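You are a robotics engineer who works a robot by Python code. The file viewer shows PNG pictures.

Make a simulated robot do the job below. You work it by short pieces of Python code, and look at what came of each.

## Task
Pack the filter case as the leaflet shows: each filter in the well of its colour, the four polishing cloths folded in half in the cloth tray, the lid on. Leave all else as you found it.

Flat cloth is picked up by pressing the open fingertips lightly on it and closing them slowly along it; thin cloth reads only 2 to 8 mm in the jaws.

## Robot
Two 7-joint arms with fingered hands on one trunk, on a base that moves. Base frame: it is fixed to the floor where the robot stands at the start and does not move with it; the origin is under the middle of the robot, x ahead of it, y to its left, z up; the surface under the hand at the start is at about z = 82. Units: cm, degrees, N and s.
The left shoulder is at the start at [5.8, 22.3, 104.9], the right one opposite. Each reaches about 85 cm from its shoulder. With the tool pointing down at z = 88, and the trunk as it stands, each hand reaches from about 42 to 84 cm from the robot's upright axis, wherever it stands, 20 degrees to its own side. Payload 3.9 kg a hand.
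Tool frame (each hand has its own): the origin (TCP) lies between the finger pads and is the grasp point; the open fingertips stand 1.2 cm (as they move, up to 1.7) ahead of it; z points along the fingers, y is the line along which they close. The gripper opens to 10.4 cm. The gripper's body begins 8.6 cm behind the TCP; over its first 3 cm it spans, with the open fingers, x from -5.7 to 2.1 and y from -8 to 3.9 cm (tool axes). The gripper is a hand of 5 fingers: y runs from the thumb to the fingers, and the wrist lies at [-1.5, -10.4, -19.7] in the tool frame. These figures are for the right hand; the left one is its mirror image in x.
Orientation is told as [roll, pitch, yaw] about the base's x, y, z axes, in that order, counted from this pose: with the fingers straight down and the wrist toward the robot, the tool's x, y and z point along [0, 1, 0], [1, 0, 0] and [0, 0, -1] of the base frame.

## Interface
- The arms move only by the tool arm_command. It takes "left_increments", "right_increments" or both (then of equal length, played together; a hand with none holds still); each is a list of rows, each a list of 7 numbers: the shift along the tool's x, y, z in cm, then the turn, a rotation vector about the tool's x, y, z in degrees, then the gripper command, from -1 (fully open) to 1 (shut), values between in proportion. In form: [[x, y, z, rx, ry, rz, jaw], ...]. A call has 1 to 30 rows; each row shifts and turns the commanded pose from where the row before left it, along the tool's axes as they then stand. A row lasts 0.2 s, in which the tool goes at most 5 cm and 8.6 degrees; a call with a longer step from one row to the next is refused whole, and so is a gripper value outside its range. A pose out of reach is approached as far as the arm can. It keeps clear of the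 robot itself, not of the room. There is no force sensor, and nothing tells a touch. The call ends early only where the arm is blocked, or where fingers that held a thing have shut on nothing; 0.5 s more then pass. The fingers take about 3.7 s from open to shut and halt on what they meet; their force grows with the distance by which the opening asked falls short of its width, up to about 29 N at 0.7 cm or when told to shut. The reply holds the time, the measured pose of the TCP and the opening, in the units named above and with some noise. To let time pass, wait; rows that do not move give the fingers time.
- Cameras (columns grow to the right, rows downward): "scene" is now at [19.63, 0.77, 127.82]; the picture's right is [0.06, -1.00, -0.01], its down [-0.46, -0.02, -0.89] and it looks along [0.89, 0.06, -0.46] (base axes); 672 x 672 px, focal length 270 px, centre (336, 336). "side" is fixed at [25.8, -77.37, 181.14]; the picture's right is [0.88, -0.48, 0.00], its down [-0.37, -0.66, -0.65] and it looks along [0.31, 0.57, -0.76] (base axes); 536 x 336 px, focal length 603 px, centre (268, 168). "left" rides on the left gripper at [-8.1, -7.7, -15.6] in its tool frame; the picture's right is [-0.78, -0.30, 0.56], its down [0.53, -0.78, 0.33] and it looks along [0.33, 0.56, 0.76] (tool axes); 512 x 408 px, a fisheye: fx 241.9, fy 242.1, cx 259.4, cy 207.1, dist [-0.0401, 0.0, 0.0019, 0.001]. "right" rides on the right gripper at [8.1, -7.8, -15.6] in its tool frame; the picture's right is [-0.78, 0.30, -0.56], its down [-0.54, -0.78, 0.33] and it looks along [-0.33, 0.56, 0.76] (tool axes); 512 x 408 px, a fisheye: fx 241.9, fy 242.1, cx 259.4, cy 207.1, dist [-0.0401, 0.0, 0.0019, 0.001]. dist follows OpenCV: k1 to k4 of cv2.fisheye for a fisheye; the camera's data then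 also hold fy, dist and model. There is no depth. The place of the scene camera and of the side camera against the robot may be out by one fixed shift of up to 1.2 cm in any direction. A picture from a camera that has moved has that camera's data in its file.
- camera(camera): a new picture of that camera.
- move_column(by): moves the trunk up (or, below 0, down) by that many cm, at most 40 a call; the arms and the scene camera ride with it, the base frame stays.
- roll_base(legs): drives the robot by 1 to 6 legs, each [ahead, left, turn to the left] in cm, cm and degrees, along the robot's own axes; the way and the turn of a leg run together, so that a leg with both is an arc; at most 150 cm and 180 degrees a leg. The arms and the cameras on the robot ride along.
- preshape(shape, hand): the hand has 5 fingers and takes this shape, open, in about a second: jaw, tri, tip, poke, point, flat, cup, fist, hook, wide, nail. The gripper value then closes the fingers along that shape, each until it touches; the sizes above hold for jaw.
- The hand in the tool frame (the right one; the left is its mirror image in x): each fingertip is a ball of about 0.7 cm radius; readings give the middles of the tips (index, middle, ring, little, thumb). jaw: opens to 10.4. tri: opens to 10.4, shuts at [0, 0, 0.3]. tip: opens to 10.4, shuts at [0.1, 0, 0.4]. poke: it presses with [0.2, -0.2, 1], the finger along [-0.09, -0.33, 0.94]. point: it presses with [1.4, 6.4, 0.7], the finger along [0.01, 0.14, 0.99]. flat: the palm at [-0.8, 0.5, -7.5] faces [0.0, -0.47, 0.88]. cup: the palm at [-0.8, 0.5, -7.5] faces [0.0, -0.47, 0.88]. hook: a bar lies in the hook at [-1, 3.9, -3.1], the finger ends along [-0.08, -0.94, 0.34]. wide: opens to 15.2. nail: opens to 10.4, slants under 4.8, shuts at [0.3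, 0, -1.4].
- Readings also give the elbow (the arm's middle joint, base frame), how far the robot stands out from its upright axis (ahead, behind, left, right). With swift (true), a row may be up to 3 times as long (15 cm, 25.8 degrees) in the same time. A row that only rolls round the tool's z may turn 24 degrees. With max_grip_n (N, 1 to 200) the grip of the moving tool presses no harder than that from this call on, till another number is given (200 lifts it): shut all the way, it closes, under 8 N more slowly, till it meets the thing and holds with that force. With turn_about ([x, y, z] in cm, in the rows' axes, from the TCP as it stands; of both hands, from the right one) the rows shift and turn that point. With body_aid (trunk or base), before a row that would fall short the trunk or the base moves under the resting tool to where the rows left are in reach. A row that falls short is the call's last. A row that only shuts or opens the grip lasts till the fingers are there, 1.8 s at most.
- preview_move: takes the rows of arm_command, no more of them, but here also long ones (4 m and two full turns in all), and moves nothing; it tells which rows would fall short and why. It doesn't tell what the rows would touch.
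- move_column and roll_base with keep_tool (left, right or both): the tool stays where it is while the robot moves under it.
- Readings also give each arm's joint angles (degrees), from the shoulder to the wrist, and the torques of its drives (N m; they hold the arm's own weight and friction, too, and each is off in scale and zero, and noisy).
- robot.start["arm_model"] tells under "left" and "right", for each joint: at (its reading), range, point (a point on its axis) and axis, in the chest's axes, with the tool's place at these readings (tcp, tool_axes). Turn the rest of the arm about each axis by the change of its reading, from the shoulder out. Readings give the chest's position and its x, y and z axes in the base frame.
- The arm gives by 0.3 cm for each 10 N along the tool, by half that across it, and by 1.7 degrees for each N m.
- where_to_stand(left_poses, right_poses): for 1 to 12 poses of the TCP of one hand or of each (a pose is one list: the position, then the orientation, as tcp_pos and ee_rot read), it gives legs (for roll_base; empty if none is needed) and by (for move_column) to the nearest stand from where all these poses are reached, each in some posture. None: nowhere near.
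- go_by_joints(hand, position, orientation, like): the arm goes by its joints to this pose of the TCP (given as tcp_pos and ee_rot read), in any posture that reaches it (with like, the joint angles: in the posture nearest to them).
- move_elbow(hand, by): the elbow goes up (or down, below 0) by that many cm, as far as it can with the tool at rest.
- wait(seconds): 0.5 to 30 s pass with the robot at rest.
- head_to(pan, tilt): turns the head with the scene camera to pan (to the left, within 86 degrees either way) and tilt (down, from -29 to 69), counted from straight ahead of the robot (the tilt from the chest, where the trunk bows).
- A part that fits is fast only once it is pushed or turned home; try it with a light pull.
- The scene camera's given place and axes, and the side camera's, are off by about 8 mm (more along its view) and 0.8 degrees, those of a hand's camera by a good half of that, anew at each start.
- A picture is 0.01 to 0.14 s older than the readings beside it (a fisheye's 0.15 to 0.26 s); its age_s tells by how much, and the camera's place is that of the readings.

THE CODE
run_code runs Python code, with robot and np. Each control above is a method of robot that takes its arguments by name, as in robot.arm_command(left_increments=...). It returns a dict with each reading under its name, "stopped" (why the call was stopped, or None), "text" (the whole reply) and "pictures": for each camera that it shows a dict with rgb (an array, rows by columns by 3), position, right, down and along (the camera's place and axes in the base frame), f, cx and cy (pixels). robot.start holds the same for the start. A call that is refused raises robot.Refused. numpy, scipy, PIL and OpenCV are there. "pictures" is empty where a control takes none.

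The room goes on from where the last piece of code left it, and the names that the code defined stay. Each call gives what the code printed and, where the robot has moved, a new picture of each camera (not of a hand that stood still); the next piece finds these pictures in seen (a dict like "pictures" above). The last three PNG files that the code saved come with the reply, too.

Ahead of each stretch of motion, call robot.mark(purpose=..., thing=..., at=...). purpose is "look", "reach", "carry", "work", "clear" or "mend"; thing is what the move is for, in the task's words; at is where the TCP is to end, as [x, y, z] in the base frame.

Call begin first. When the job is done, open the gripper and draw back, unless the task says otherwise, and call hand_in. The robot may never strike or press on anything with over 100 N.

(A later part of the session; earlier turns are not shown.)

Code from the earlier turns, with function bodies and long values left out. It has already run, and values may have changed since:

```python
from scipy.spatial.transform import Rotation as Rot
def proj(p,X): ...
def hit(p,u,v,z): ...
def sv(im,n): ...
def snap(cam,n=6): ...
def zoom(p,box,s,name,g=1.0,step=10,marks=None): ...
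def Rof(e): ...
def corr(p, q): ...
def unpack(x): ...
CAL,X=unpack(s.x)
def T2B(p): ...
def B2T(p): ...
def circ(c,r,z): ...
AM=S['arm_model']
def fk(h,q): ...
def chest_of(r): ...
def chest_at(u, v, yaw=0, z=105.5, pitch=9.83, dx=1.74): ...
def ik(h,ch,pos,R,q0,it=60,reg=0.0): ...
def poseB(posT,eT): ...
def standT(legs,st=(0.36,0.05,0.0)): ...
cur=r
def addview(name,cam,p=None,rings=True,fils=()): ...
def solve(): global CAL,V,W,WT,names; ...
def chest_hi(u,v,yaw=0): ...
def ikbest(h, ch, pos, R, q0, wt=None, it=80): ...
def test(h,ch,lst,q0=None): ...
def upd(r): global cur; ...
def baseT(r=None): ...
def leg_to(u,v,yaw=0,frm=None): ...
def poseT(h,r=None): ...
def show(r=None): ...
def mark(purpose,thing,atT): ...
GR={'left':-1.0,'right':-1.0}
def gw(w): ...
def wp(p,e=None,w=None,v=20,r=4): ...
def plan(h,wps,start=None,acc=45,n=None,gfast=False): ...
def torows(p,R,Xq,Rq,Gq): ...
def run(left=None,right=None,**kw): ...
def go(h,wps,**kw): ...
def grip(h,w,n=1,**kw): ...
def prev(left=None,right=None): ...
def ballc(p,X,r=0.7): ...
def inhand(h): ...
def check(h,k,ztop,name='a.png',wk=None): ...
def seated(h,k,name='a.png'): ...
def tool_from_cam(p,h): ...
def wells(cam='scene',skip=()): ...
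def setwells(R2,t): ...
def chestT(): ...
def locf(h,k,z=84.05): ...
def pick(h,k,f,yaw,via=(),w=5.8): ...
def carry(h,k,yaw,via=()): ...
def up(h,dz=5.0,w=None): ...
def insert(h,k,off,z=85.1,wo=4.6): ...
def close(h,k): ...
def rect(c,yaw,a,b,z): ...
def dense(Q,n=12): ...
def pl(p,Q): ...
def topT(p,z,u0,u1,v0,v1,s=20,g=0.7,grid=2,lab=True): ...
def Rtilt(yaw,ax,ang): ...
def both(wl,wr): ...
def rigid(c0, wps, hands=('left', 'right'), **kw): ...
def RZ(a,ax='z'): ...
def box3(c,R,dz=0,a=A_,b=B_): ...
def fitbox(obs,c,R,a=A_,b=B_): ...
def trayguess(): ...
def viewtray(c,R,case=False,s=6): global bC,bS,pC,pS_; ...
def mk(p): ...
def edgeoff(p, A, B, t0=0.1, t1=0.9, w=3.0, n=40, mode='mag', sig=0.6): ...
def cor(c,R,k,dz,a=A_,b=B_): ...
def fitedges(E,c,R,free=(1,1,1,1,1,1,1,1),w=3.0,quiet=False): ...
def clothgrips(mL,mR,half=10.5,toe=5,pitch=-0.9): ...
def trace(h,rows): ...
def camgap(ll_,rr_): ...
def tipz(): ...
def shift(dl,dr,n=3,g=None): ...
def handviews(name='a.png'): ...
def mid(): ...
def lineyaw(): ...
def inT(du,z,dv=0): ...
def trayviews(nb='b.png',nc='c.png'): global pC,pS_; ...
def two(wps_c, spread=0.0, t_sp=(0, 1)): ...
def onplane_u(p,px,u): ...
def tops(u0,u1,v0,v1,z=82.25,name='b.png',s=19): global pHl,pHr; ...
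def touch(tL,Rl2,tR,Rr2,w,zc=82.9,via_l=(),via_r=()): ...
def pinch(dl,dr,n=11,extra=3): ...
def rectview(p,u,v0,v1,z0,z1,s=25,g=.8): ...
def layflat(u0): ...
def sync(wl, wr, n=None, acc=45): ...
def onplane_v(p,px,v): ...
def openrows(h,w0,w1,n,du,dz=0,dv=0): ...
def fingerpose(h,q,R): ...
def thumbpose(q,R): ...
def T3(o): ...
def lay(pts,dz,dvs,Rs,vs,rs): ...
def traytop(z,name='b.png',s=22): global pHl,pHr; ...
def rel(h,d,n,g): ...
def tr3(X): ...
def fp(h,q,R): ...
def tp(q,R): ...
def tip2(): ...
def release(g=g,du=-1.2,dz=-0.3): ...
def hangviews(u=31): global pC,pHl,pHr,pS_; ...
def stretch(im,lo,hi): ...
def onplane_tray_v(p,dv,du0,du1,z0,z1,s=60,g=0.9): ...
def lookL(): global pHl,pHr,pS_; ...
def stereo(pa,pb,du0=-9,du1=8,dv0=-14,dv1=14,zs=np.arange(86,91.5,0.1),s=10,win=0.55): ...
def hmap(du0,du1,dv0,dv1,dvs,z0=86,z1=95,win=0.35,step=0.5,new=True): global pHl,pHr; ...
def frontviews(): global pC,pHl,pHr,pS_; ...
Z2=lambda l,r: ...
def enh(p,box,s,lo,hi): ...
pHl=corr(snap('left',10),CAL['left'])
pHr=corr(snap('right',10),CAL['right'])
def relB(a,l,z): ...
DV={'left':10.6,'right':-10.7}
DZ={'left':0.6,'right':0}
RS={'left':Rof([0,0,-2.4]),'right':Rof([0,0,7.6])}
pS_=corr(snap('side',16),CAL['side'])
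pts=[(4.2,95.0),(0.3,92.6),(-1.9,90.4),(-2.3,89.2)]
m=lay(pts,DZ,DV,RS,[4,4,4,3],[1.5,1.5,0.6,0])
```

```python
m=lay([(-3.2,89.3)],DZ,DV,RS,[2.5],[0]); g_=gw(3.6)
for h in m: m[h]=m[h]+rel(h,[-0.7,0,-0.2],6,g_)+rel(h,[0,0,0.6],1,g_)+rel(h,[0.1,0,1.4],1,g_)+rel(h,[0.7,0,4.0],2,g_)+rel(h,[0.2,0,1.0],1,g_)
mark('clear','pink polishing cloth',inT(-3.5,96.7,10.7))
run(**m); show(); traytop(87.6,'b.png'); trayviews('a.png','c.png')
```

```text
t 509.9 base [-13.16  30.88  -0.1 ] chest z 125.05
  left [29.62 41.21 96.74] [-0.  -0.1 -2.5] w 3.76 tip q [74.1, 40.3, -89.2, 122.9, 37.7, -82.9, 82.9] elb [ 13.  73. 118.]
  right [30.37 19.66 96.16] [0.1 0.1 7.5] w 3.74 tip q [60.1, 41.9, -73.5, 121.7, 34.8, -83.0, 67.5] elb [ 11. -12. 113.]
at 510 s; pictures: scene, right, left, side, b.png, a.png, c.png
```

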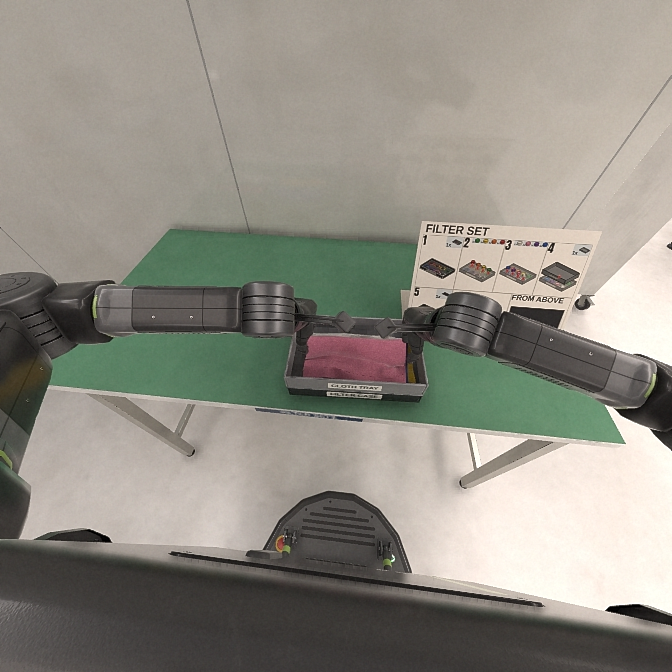

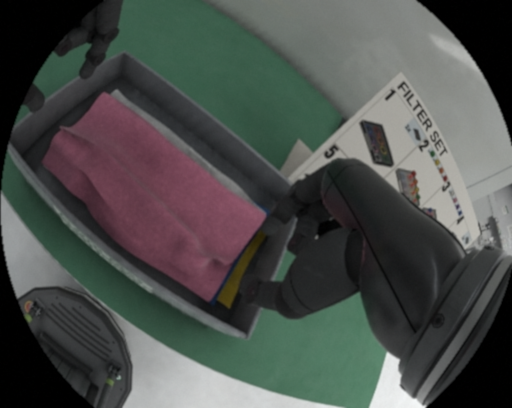

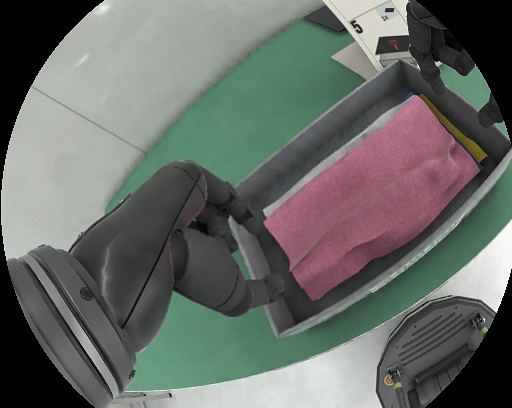

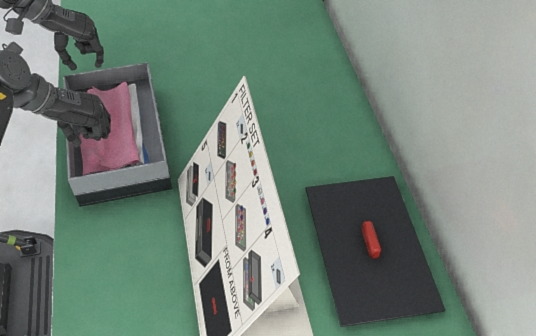

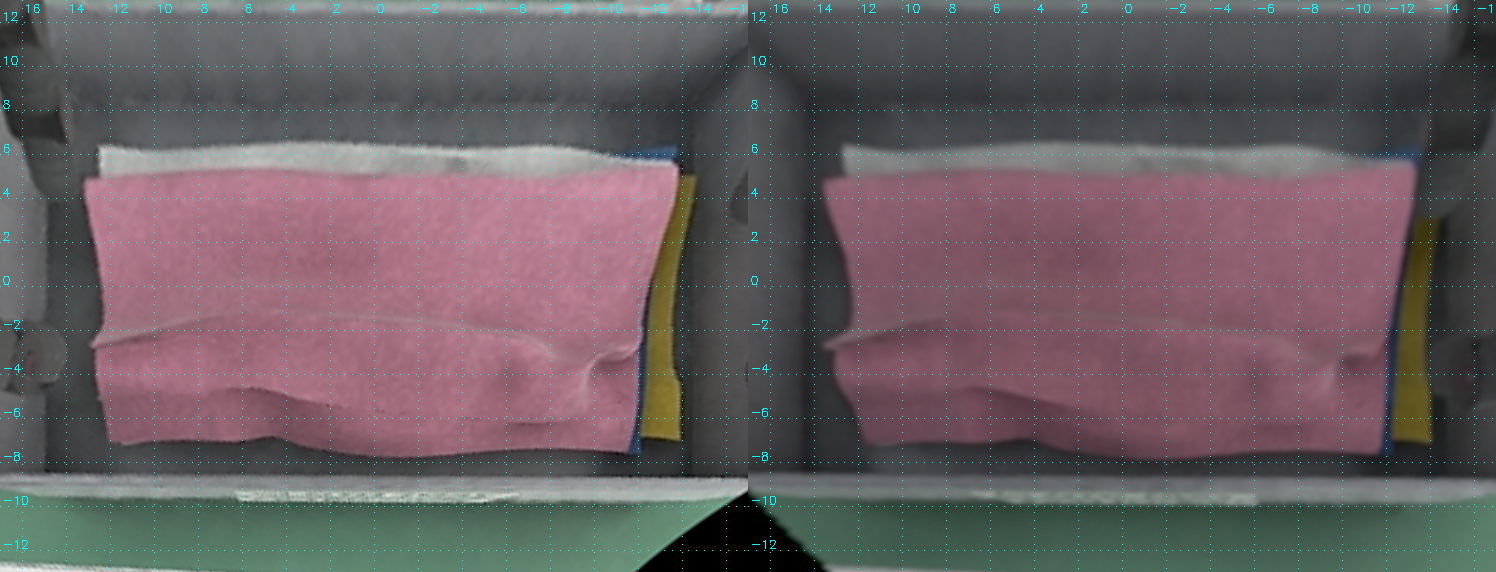

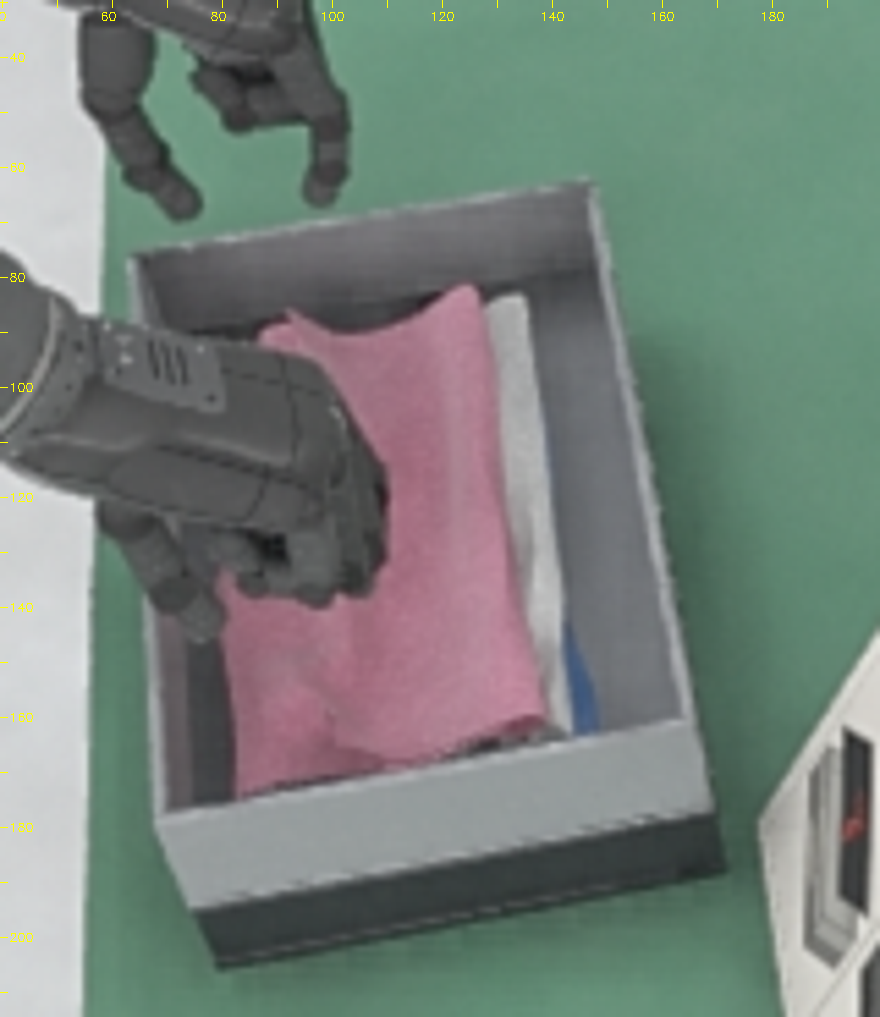

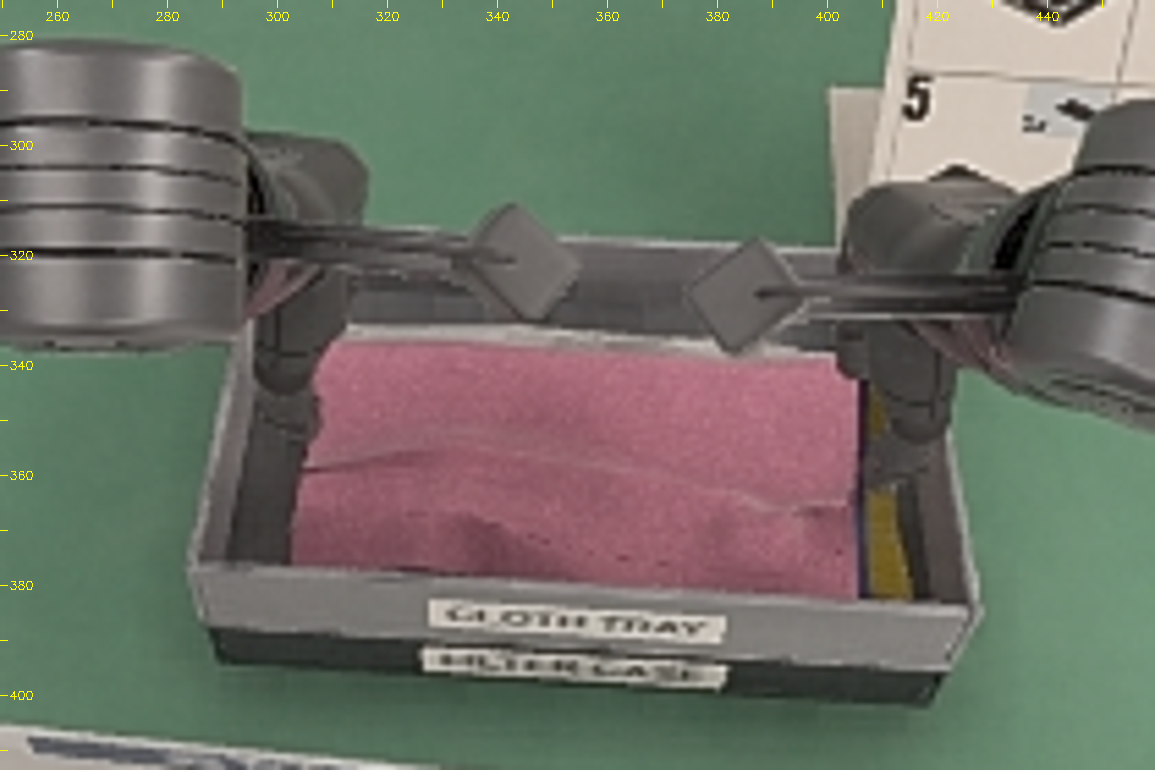

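```python
pHl=corr(snap('left',20),CAL['left']); pHr=corr(snap('right',20),CAL['right']); pS_=corr(snap('side',20),CAL['side']); pC=corr(snap('scene',20),CAL['scene'])
def enh2(p,box,s):
    a=p['rgb'][box[1]:box[3],box[0]:box[2]].astype(float); g_=a.mean(-1); msk=(a[...,0]>a[...,1]*1.2)
    lo,hi=np.percentile(g_[msk],[1,99.7]); q=dict(p); G=np.clip((p['rgb'].astype(float).mean(-1)-lo)/(hi-lo)*230+10,0,255).astype(np.uint8); q['rgb']=np.dstack([G]*3); return zoom(q,box,s,None,1.0)
sv(np.hstack([enh2(pHr,(165,230,245,310),9),enh2(pHl,(415,120,495,200),9)]),'a.png')
sv(np.hstack([enh2(pHl,(275,225,355,305),9),enh2(pHr,(35,105,115,185),9)]),'b.png')
sv(np.hstack([enh2(pS_,(76,135,126,180),14),enh2(pC,(362,345,412,390),14)]),'c.png')
```

```text
at 510 s; pictures: a.png, b.png, c.png
```

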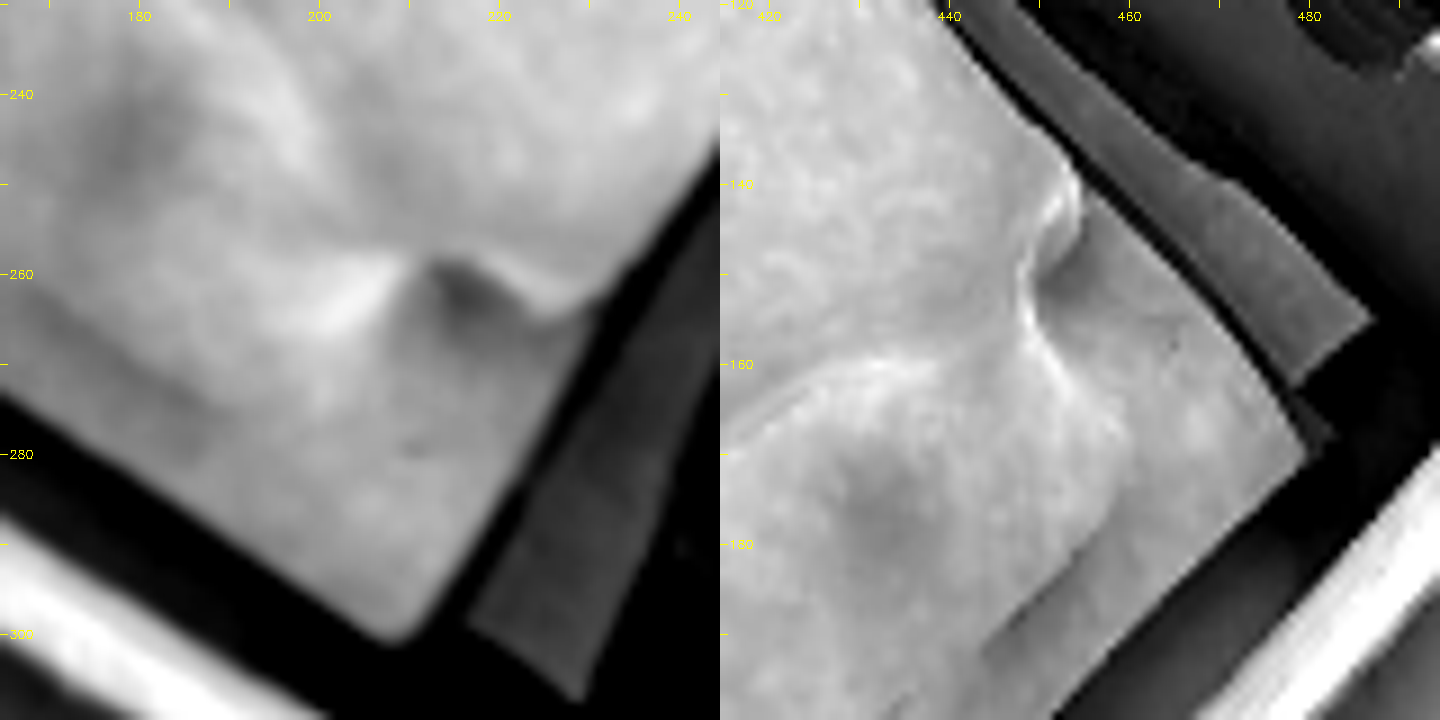

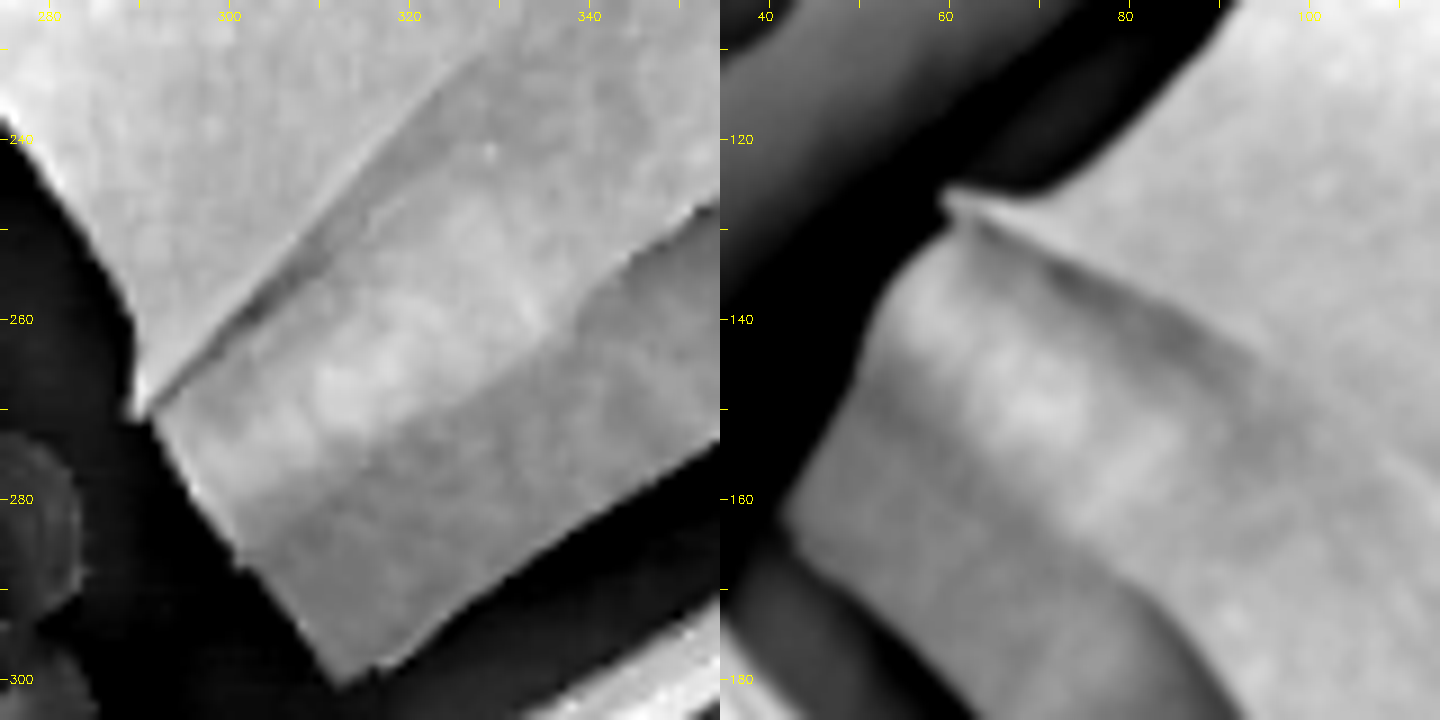

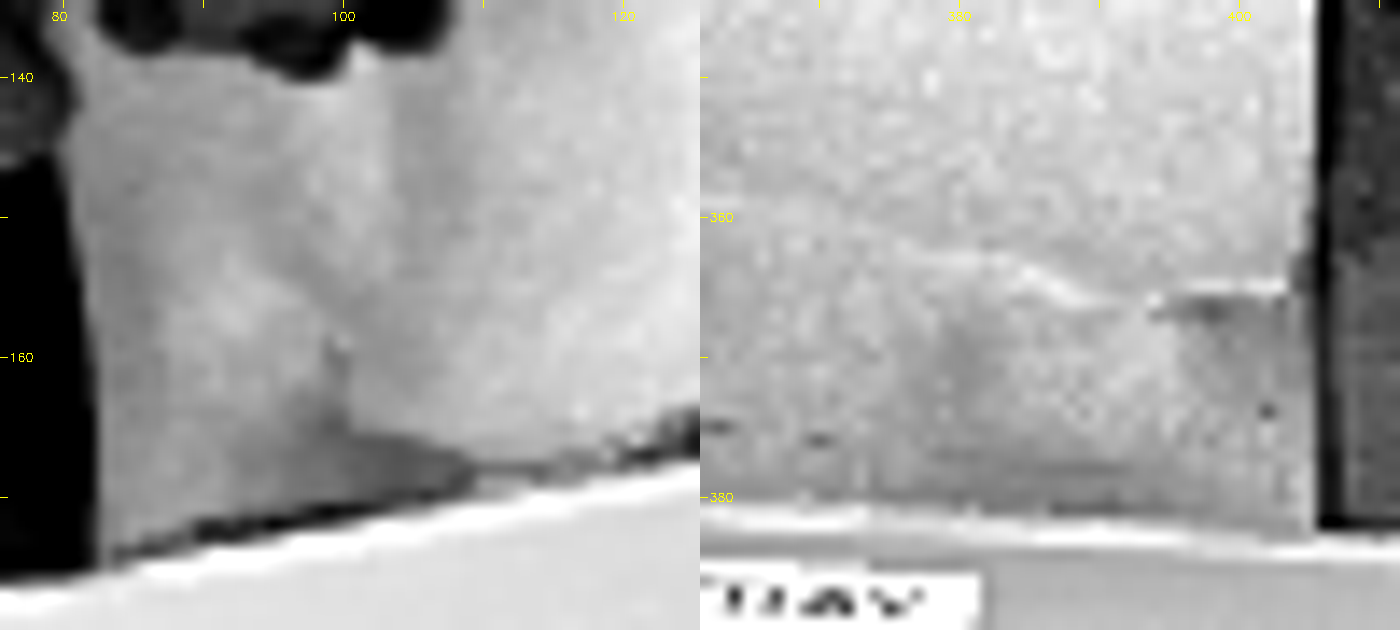

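```python
sv(hmap(-8,7,-13,14,(12,11,10,8,6,4,2,0,-2,-4,-6,-8,-10,-11),z1=90.3,z0=85.8,win=0.5,step=1.0,new=False),None) if False else None
_=hmap(-8,4,-13,14,(12,11,10,8,6,4,2,0,-2,-4,-6,-8,-10,-11),z1=91,z0=85.8,win=0.5,step=1.0,new=False)
sv(topT(pC,0,-30,130,-160,20,s=5,g=0.9,grid=10),'a.png')
zoom(pC,(500,180,672,520),3,'b.png',0.9)
```

```text
12.0   11.0   10.0    8.0    6.0    4.0    2.0    0.0   -2.0   -4.0   -6.0   -8.0  -10.0  -11.0 
  3.0  88.6   88.5   88.6   89.1   88.9   89.2   89.0     .      .      .      .    88.9   89.2   89.2 
  2.0  87.9   87.8   87.9   87.9   87.6   87.9     .      .      .    87.8   88.1   88.3   88.6   88.8 
  1.0  87.5   87.4   87.6   87.6   87.7     .    87.5   87.5     .    87.5   87.7   87.8   87.8   88.2 
  0.0  87.4   87.5     .      .      .      .    87.8   87.5   87.4   87.3   87.2   87.4   87.6   87.8 
 -1.0  87.5   87.7     .      .      .      .      .      .      .    87.4   87.1   87.3   87.5   87.5 
 -2.0  87.8   88.1     .    88.8     .      .      .      .      .      .    87.6   87.2   87.7   87.8 
 -3.0  88.5   88.5   89.0   88.8   89.0     .      .      .      .    90.8   88.2   87.8   88.4   87.9 
 -4.0  88.7   88.7   88.7   88.9   89.1   89.1   88.6   88.2   87.8   87.7   88.0   88.5   88.1   87.7 
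 -5.0  87.4   88.0   88.4   88.8   89.2   89.4   88.6   88.1   87.5   87.5   87.9     .      .      .  
 -6.0  86.8   87.1   87.5   87.9   85.8   90.2   90.2   88.0   87.6   87.4   87.7   85.8     .    87.6 
 -7.0  86.5   86.2   86.3   87.8   86.1   87.4   88.0   87.6   87.4   87.2   85.8   85.8   87.9   87.4 
at 510 s; pictures: a.png, b.png
```

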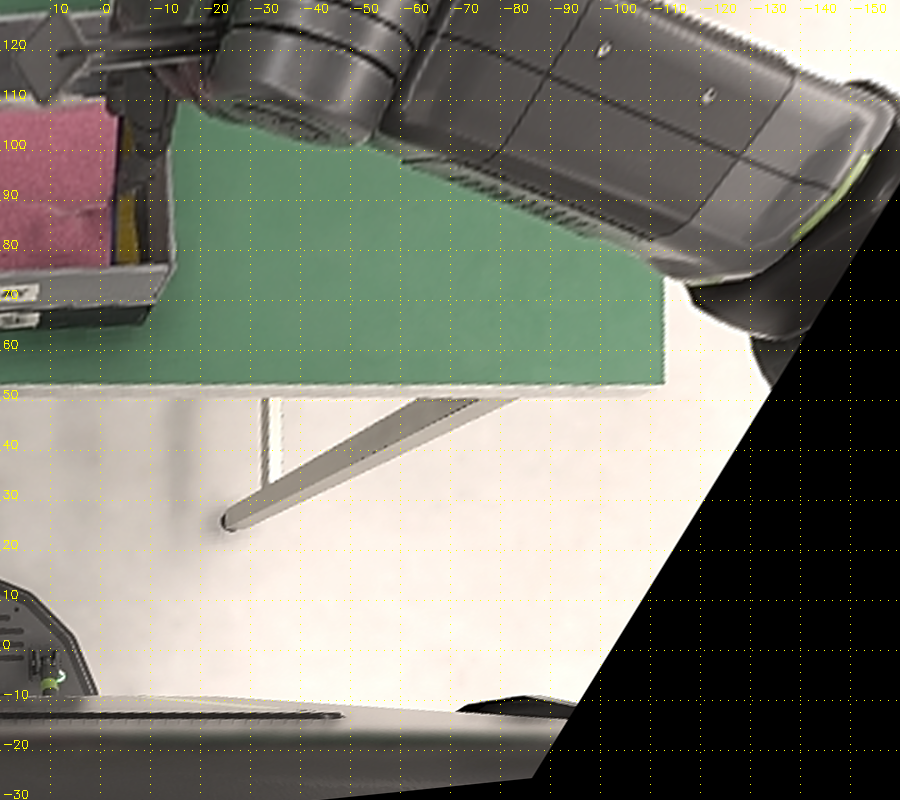

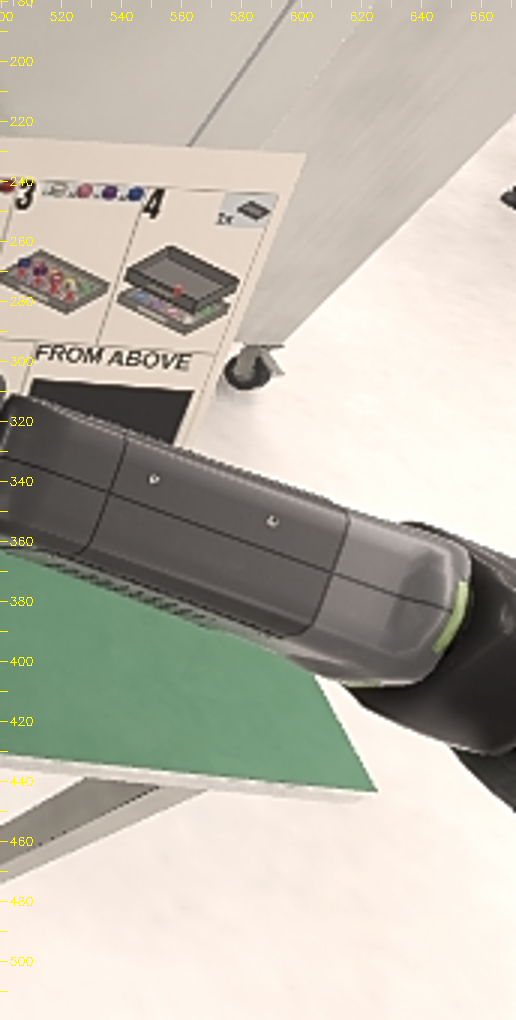

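```python
for px in [(582,309),(594,294),(630,258),(670,219),(668,249)]:
    print(px,B2T(hit(pC,*px,0.0)).round(0))
print(AM['right']['range']); print(cur['right_joints'] if 'right_joints' in cur else [k for k in cur if 'right' in k])
qR=np.array(cur['right_joint angles'] if 'right_joint angles' in cur else cur['right_joints']); qL=np.array(cur['left_joint angles'] if 'left_joint angles' in cur else cur['left_joints'])
for st in [(35,-58,45),(40,-60,45),(30,-55,30),(45,-62,60),(25,-58,35)]:
    ch=chest_hi(*st); print(st)
    test('right',ch,[('grasp',[80.5,-6.4,84.4],[0,0,0]),('above',[80.5,-6.4,95],[0,0,0]),('high',[78,-12,115],[0,0,15])],qR)
```

```text
(582, 309) [ 152. -135.    0.]
(594, 294) [ 170. -151.    0.]
(630, 258) [ 222. -205.    0.]
(670, 219) [ 298. -285.    0.]
(668, 249) [ 240. -248.    0.]
[[-66.0, 170.0], [-23.0, 147.0], [-147.0, 147.0], [2.0, 144.0], [-164.0, 164.0], [-115.0, 115.0], [-172.0, 172.0]]
['right_tcp_pos', 'right_ee_rot', 'right_width', 'right_shape', 'right_fingertips', 'right_joint angles', 'right_joint torques', 'right_elbow', "right joints allow a turn about the tool's z of"]
(35, -58, 45)
r grasp [80. -6. 84.] [0, 0, 0] err 6.32 [ 70. -23. -89.   8.  38. -60.  93.] mg 0.0 elb [ 60. -43. 115.] wr [ 69. -16. 105.]
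r above [80. -6. 95.] [0, 0, 0] err 4.35 [ 80. -23. -90.  11.  46. -70.  88.] mg 0.0 elb [ 61. -42. 120.] wr [ 69. -14. 115.]
r high [ 78 -12 115] [0, 0, 15] err 0.00 [ 106.   -9. -104.   41.   77.  -84.   80.] mg 14.0 elb [ 68. -46. 133.] wr [ 68. -16. 135.]
(40, -60, 45)
r grasp [80. -6. 84.] [0, 0, 0] err 7.00 [ 69. -23. -90.  15.  37. -65.  98.] mg 0.0 elb [ 65. -46. 114.] wr [ 70. -17. 105.]
r above [80. -6. 95.] [0, 0, 0] err 5.15 [ 79. -23. -90.  19.  45. -75.  94.] mg 0.0 elb [ 66. -44. 119.] wr [ 70. -15. 115.]
r high [ 78 -12 115] [0, 0, 15] err 0.01 [ 106.  -16. -104.   36.   78.  -86.   82.] mg 7.0 elb [ 70. -46. 133.] wr [ 68. -16. 135.]
(30, -55, 30)
r grasp [80. -6. 84.] [0, 0, 0] err 9.84 [ 68. -23. -90.  20.  34. -56.  91.] mg 0.0 elb [ 58. -48. 114.] wr [ 67. -20. 105.]
r above [80. -6. 95.] [0, 0, 0] err 7.99 [ 79. -23. -90.  24.  43. -65.  87.] mg 0.0 elb [ 59. -47. 119.] wr [ 68. -18. 115.]
r high [ 78 -12 115] [0, 0, 15] err 1.46 [101. -23. -90.  24.  65. -78.  64.] mg 0.0 elb [ 60. -47. 130.] wr [ 68. -18. 134.]
(45, -62, 60)
r grasp [80. -6. 84.] [0, 0, 0] err 3.84 [ 70. -20. -87.   7.  38. -70. 101.] mg 3.0 elb [ 68. -41. 115.] wr [ 70. -13. 105.]
r above [80. -6. 95.] [0, 0, 0] err 1.89 [ 80. -21. -84.   7.  42. -80.  95.] mg 2.0 elb [ 68. -40. 120.] wr [ 70. -10. 115.]
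r high [ 78 -12 115] [0, 0, 15] err 0.00 [ 111.   -0. -110.   57.   82.  -91.   99.] mg 23.0 elb [ 78. -45. 136.] wr [ 68. -16. 135.]
(25, -58, 35)
r grasp [80. -6. 84.] [0, 0, 0] err 11.98 [ 70. -23. -90.   9.  37. -49.  87.] mg 0.0 elb [ 53. -48. 115.] wr [ 65. -22. 106.]
r above [80. -6. 95.] [0, 0, 0] err 9.93 [ 79. -23. -90.  11.  45. -58.  82.] mg 0.0 elb [ 54. -47. 119.] wr [ 66. -20. 114.]
r high [ 78 -12 115] [0, 0, 15] err 3.32 [ 99. -23. -90.  10.  64. -71.  56.] mg 0.0 elb [ 54. -47. 129.] wr [ 67. -20. 134.]
at 510 s; pictures: none, as the robot has not moved
```

```python
def leafdist(P):
    # distance of points to the leaflet prism (front sheet and the stand behind it)
    P=np.atleast_2d(P); tri_=np.array([[45.35,82.6],[60.4,108.5],[64,82.0]]); out=[]
    for p in P:
        q=p[[0,2]]; ds=[]
        for a,b_ in ((0,1),(1,2)):
            A,B=tri_[a],tri_[b_]; t=np.clip((q-A)@(B-A)/((B-A)@(B-A)),0,1); ds.append(np.linalg.norm(q-A-t*(B-A)))
        dv=max(0,p[1]-17.2,-24.4-p[1]); out.append(np.hypot(min(ds),dv))
    return np.array(out)
for st in [(45,-63,75),(45,-63,90),(50,-63,75),(50,-63,90),(40,-63,90),(55,-63,80),(40,-63,100)]:
    ch=chest_hi(*st); q=qR; print(st)
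    for nm,pos,e in [('hi',[78,-14,113],[0,0,10]),('above',[80.5,-6.4,95],[0,0,0]),('grasp',[80.5,-6.4,84.4],[0,0,0])]:
        q,err,mg,pts=ikbest('right',ch,pos,Rof(e),q)
        seg=np.linspace(pts[3],pts[5],12); print('   ',nm,'err %.2f'%err,q.round(0),'mg',mg.min().round(0),'elb',pts[3].round(0),'wr',pts[5].round(0),'leaf %.1f'%leafdist(seg).min())
```

```text
(45, -63, 75)
    hi err 0.00 [ 116.   20. -118.   78.   85.  -95.  116.] mg 20.0 elb [ 83. -43. 138.] wr [ 68. -17. 133.] leaf 25.4
    above err 0.00 [  85.    5. -106.   37.   65.  -88.  111.] mg 27.0 elb [ 76. -37. 122.] wr [ 70.  -8. 115.] leaf 11.5
    grasp err 0.45 [  71.   -7. -101.    8.   57.  -75.  103.] mg 6.0 elb [ 69. -37. 114.] wr [ 70.  -8. 104.] leaf 9.0
(45, -63, 90)
    hi err 0.00 [ 121.   42. -121.   95.   82. -102.  125.] mg 13.0 elb [ 88. -40. 137.] wr [ 68. -17. 133.] leaf 25.4
    above err 0.00 [  91.   32. -112.   65.   69.  -92.  126.] mg 23.0 elb [ 83. -33. 124.] wr [ 70.  -8. 115.] leaf 11.5
    grasp err 0.00 [  77.   27. -107.   53.   62.  -84.  126.] mg 31.0 elb [ 81. -33. 117.] wr [ 70.  -8. 104.] leaf 9.0
(50, -63, 75)
    hi err 0.00 [ 117.   14. -118.   78.   88.  -96.  121.] mg 19.0 elb [ 85. -41. 138.] wr [ 68. -17. 133.] leaf 25.4
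    above err 0.00 [  85.    1. -107.   37.   67.  -91.  115.] mg 24.0 elb [ 79. -36. 122.] wr [ 70.  -8. 115.] leaf 11.5
    grasp err 0.40 [  71.  -12. -102.    8.   57.  -77.  107.] mg 6.0 elb [ 71. -37. 114.] wr [ 70.  -8. 104.] leaf 9.1
(50, -63, 90)
    hi err 0.00 [ 122.   34. -122.   94.   88. -101.  130.] mg 14.0 elb [ 89. -38. 139.] wr [ 68. -17. 133.] leaf 25.4
    above err 0.00 [  91.   27. -113.   65.   72.  -94.  131.] mg 21.0 elb [ 85. -32. 125.] wr [ 70.  -8. 115.] leaf 11.5
    grasp err 0.00 [  77.   22. -108.   53.   63.  -87.  130.] mg 28.0 elb [ 83. -32. 117.] wr [ 70.  -8. 104.] leaf 9.0
(40, -63, 90)
    hi err 0.00 [ 120.   48. -118.   94.   76. -102.  118.] mg 13.0 elb [ 86. -42. 135.] wr [ 68. -17. 133.] leaf 25.4
    above err 0.00 [  90.   37. -110.   63.   66.  -89.  121.] mg 26.0 elb [ 80. -35. 124.] wr [ 70.  -8. 115.] leaf 11.5
    grasp err 0.00 [  76.   31. -106.   51.   60.  -81.  121.] mg 34.0 elb [ 78. -34. 117.] wr [ 70.  -8. 104.] leaf 9.0
(55, -63, 80)
    hi err 0.00 [ 119.   14. -119.   82.   93.  -98.  128.] mg 17.0 elb [ 88. -39. 140.] wr [ 68. -17. 133.] leaf 25.4
    above err 0.00 [  88.    4. -110.   46.   71.  -94.  124.] mg 21.0 elb [ 83. -34. 123.] wr [ 70.  -8. 115.] leaf 11.5
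    grasp err 0.01 [  73.   -3. -104.   27.   59.  -86.  120.] mg 20.0 elb [ 79. -35. 115.] wr [ 70.  -8. 104.] leaf 9.0
(40, -63, 100)
    hi err 0.00 [ 122.   65. -116.  103.   72. -110.  119.] mg 5.0 elb [ 88. -40. 132.] wr [ 68. -17. 133.] leaf 25.4
    above err 0.00 [  91.   54. -110.   76.   64.  -92.  126.] mg 23.0 elb [ 83. -33. 124.] wr [ 70.  -8. 115.] leaf 11.5
    grasp err 0.00 [  76.   48. -106.   65.   60.  -82.  128.] mg 33.0 elb [ 81. -32. 118.] wr [ 70.  -8. 104.] leaf 9.0
at 510 s; pictures: none, as the robot has not moved
```

```python
bb=baseT(); th_=np.radians(np.arange(0,361,10))
ims=[]
for p,box in ((pHl,(370,285,512,408)),(pHr,(0,275,142,398))):
    mk=[proj(p,T2B(np.c_[bb[0]+r_*np.cos(th_),bb[1]+r_*np.sin(th_),np.full_like(th_,z_)])) for r_,z_ in ((27,15),(32,15))]
    ims.append(zoom(p,box,5,None,0.8,marks=mk))
sv(np.hstack(ims),'a.png')
mk=[proj(pC,T2B(np.c_[bb[0]+r_*np.cos(th_),bb[1]+r_*np.sin(th_),np.full_like(th_,z_)])) for r_,z_ in ((27,15),(32,15))]
zoom(pC,(240,420,560,600),4,'b.png',0.9,marks=mk)
for st in [(40,-66,90),(42,-65,92)]:
    ch=chest_hi(*st); q=qR; print(st)
    for nm,pos,e in [('park',[st[0]+10,st[1]+44,113.5],[0,0,st[2]]),('mid',[66,-16,113.5],[0,0,45]),('hi',[79,-9,113.5],[0,0,5]),('above',[80.5,-6.4,95],[0,0,0]),('grasp',[80.5,-6.4,84.4],[0,0,0])]:
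        q,err,mg,pts=ikbest('right',ch,pos,Rof(e),q)
        seg=np.linspace(pts[3],pts[5],12); print('   ',nm,'err %.2f'%err,q.round(0),'mg',mg.min().round(0),'elb',pts[3].round(0),'wr',pts[5].round(0),'leaf %.1f'%leafdist(seg).min())
```

```text
(40, -66, 90)
    park err 0.00 [ 118.   37. -106.  119.   73.  -75.   85.] mg 25.0 elb [ 80. -41. 137.] wr [ 51. -32. 133.] leaf 27.3
    mid err 0.00 [ 120.   43. -114.  105.   74.  -90.  103.] mg 25.0 elb [ 83. -43. 137.] wr [ 60. -24. 133.] leaf 24.7
    hi err 0.00 [ 112.   36. -116.   67.   76.  -99.  109.] mg 16.0 elb [ 80. -39. 134.] wr [ 69. -11. 133.] leaf 26.1
    above err 0.00 [  88.   31. -108.   50.   66.  -88.  114.] mg 27.0 elb [ 77. -36. 123.] wr [ 70.  -8. 115.] leaf 11.5
    grasp err 0.00 [  74.   23. -104.   34.   61.  -78.  113.] mg 32.0 elb [ 73. -36. 116.] wr [ 70.  -8. 104.] leaf 9.0
(42, -65, 92)
    park err 0.00 [ 118.   40. -106.  121.   73.  -76.   84.] mg 23.0 elb [ 83. -39. 137.] wr [ 54. -31. 133.] leaf 26.5
    mid err 0.00 [ 122.   43. -116.  108.   75.  -92.  108.] mg 23.0 elb [ 85. -41. 137.] wr [ 60. -24. 133.] leaf 24.7
    hi err 0.00 [ 115.   39. -117.   73.   78. -101.  114.] mg 14.0 elb [ 83. -38. 135.] wr [ 69. -11. 133.] leaf 26.1
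    above err 0.00 [  89.   35. -110.   59.   67.  -90.  120.] mg 25.0 elb [ 80. -35. 124.] wr [ 70.  -8. 115.] leaf 11.5
    grasp err 0.00 [  75.   29. -105.   46.   61.  -81.  120.] mg 34.0 elb [ 77. -34. 117.] wr [ 70.  -8. 104.] leaf 9.0
at 510 s; pictures: a.png, b.png
```

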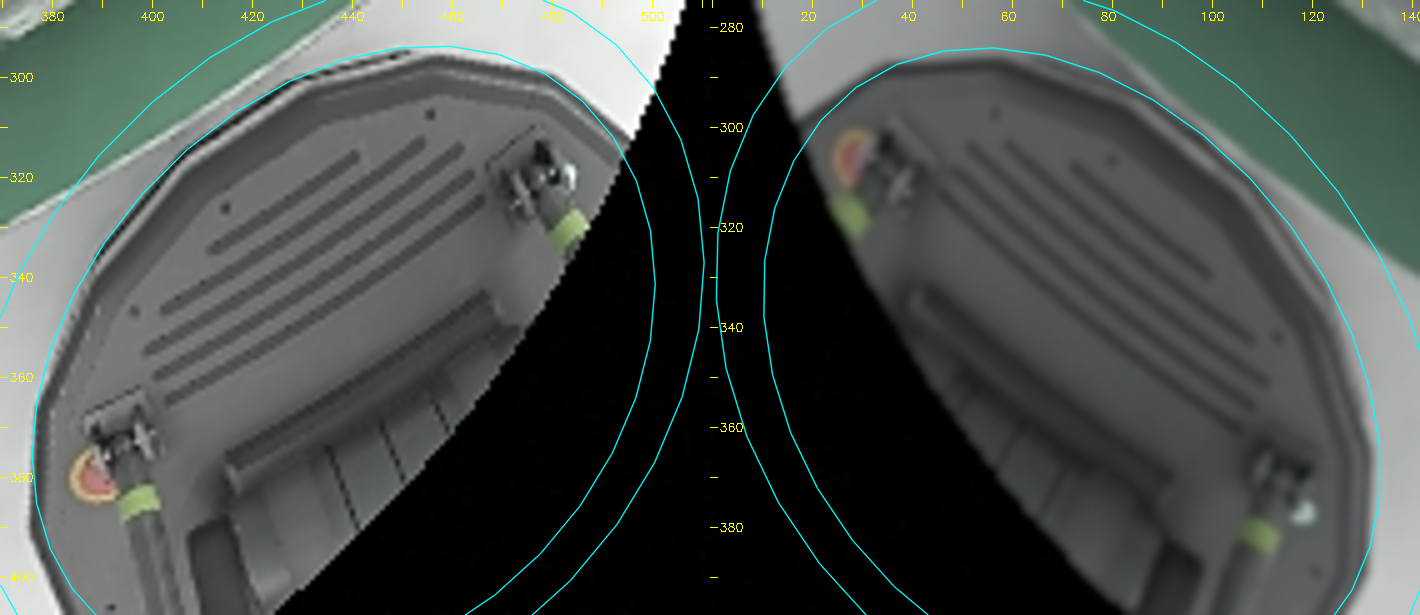

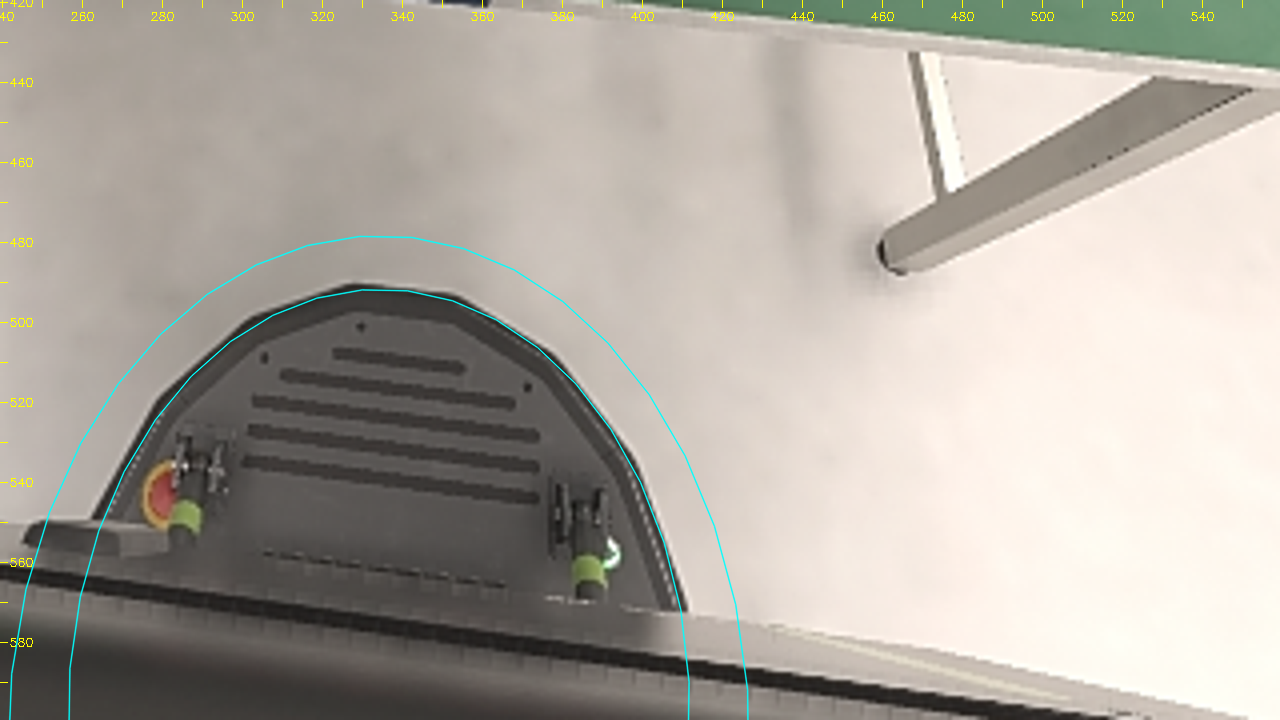

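```python
b=baseT(); Rb=Rot.from_euler('z',b[2],degrees=True).as_matrix()
ll_,rr_=both([wp(relB(39,26,101),[0,0,0],v=20)],[wp(relB(45,-12,113.5),[0,0,-12],v=20)])
print(camgap(ll_,rr_)); prev(ll_,rr_)
mark('reach','lid',[80.5,-6.4,84.4])
run(left=ll_,right=rr_)
upd(robot.preshape(shape='tri',hand='right')); GR['right']=-1
upd(robot.head_to(pan=-35,tilt=48)); show()
pC=corr(snap('scene',3),CAL['scene']); sv(topT(pC,0,-70,110,-130,20,s=5,g=0.9,grid=10),'a.png')
```

```text
[ 6.9  9.  12.7 16.8 20.9 23.6 24.6]
every row is in reach
left fingertips at the last pose, as now bent (base frame): [[44.0, 45.8, 100.6], [41.4, 47.4, 105.8], [41.7, 49.2, 106.6], [41.9, 50.2, 107.2], [39.1, 47.3, 100.7]]
right fingertips at the last pose, as now bent (base frame): [[38.1, 7.4, 113.1], [35.1, 8.0, 118.1], [34.1, 6.8, 119.0], [33.4, 5.9, 119.6], [33.6, 9.9, 113.1]]
t 514.6 base [-13.16  30.88  -0.1 ] chest z 125.11
  left [ 25.97  56.76 100.94] [ 0.2 -0.1 -0.1] w 3.76 tip q [77.7, 72.5, -86.2, 134.6, 47.2, -71.1, 68.8] elb [ -0.  84. 123.]
  right [ 31.82  18.87 113.49] [  0.1  -0.4 -11.9] w 10.35 tri q [86.4, 35.7, -69.8, 118.7, 56.9, -106.8, 83.5] elb [ 16.  -9. 124.]
at 515 s; pictures: scene, right, left, side, a.png
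```

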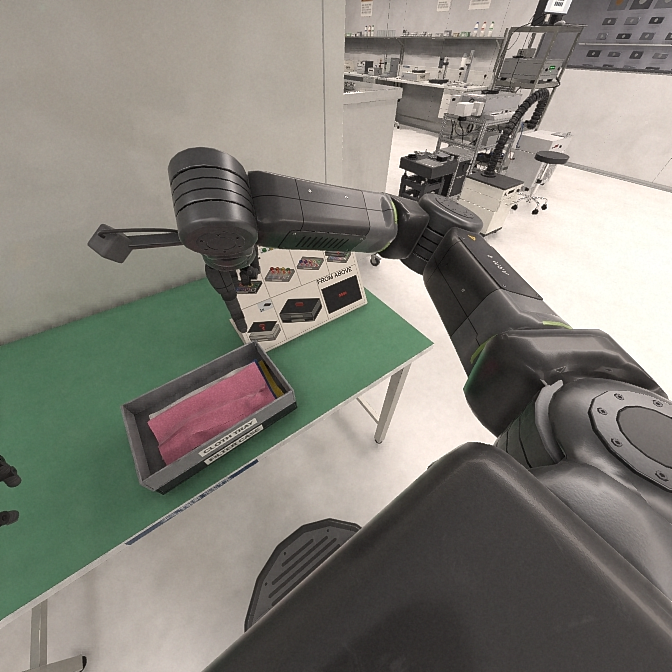

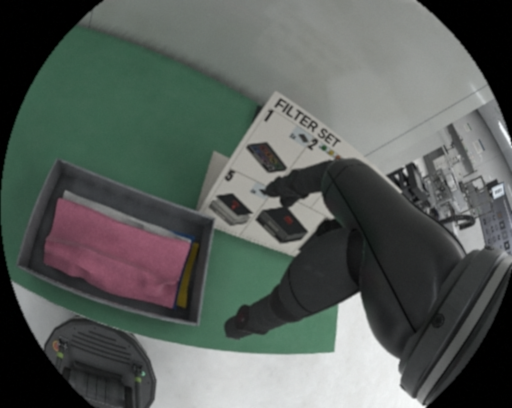

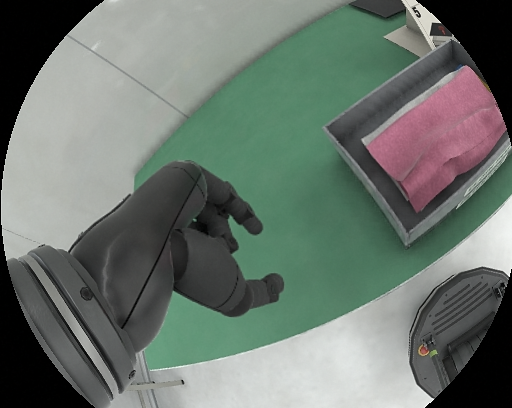

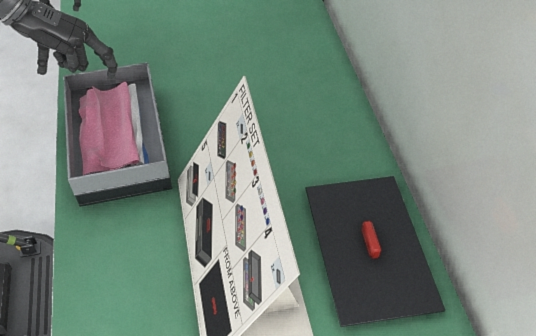

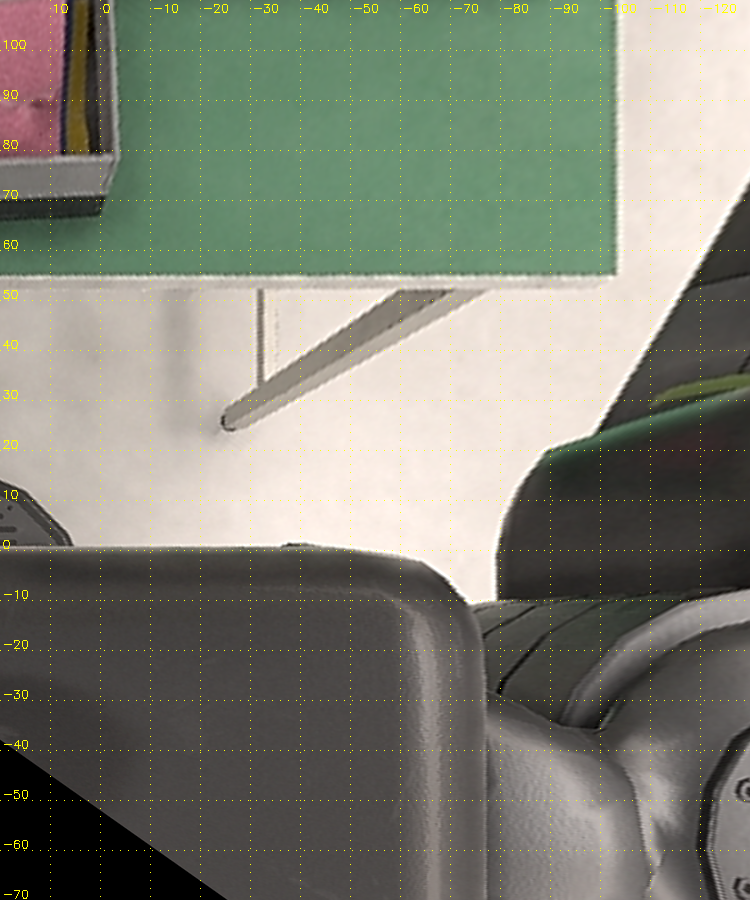

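```python
legs=[leg_to(-15,-32,15),leg_to(40,-65.5,90,frm=(-15,-32,15))]; print(legs)
mark('reach','lid',[80.5,-6.4,84.4])
upd(robot.roll_base(legs=legs)); show()
pC=corr(snap('scene',6),CAL['scene']); pHr=corr(snap('right',4),CAL['right'])
sv(np.hstack([topT(pC,83.0,64,96,-28,16,s=17,g=0.6,grid=2),topT(pHr,83.0,64,96,-28,16,s=17,g=0.6,grid=2)]),'a.png')
```

```text
[[-10.01, -62.29, 15.1], [7.42, -68.84, 75.0]]
t 521.9 base [ 40.74 -64.21  91.4 ] chest z 125.11
  left [ 13.93 -25.65 100.93] [ 0.   0.  91.1] w 3.76 tip q [77.7, 72.6, -86.2, 134.5, 47.4, -70.9, 68.7] elb [-13. -53. 123.]
  right [ 51.7  -19.02 113.47] [ 0.  -0.4 79.3] w 10.35 tri q [86.4, 35.7, -69.7, 118.9, 56.9, -106.8, 83.6] elb [ 80. -34. 124.]
at 522 s; pictures: scene, right, left, side, a.png
```

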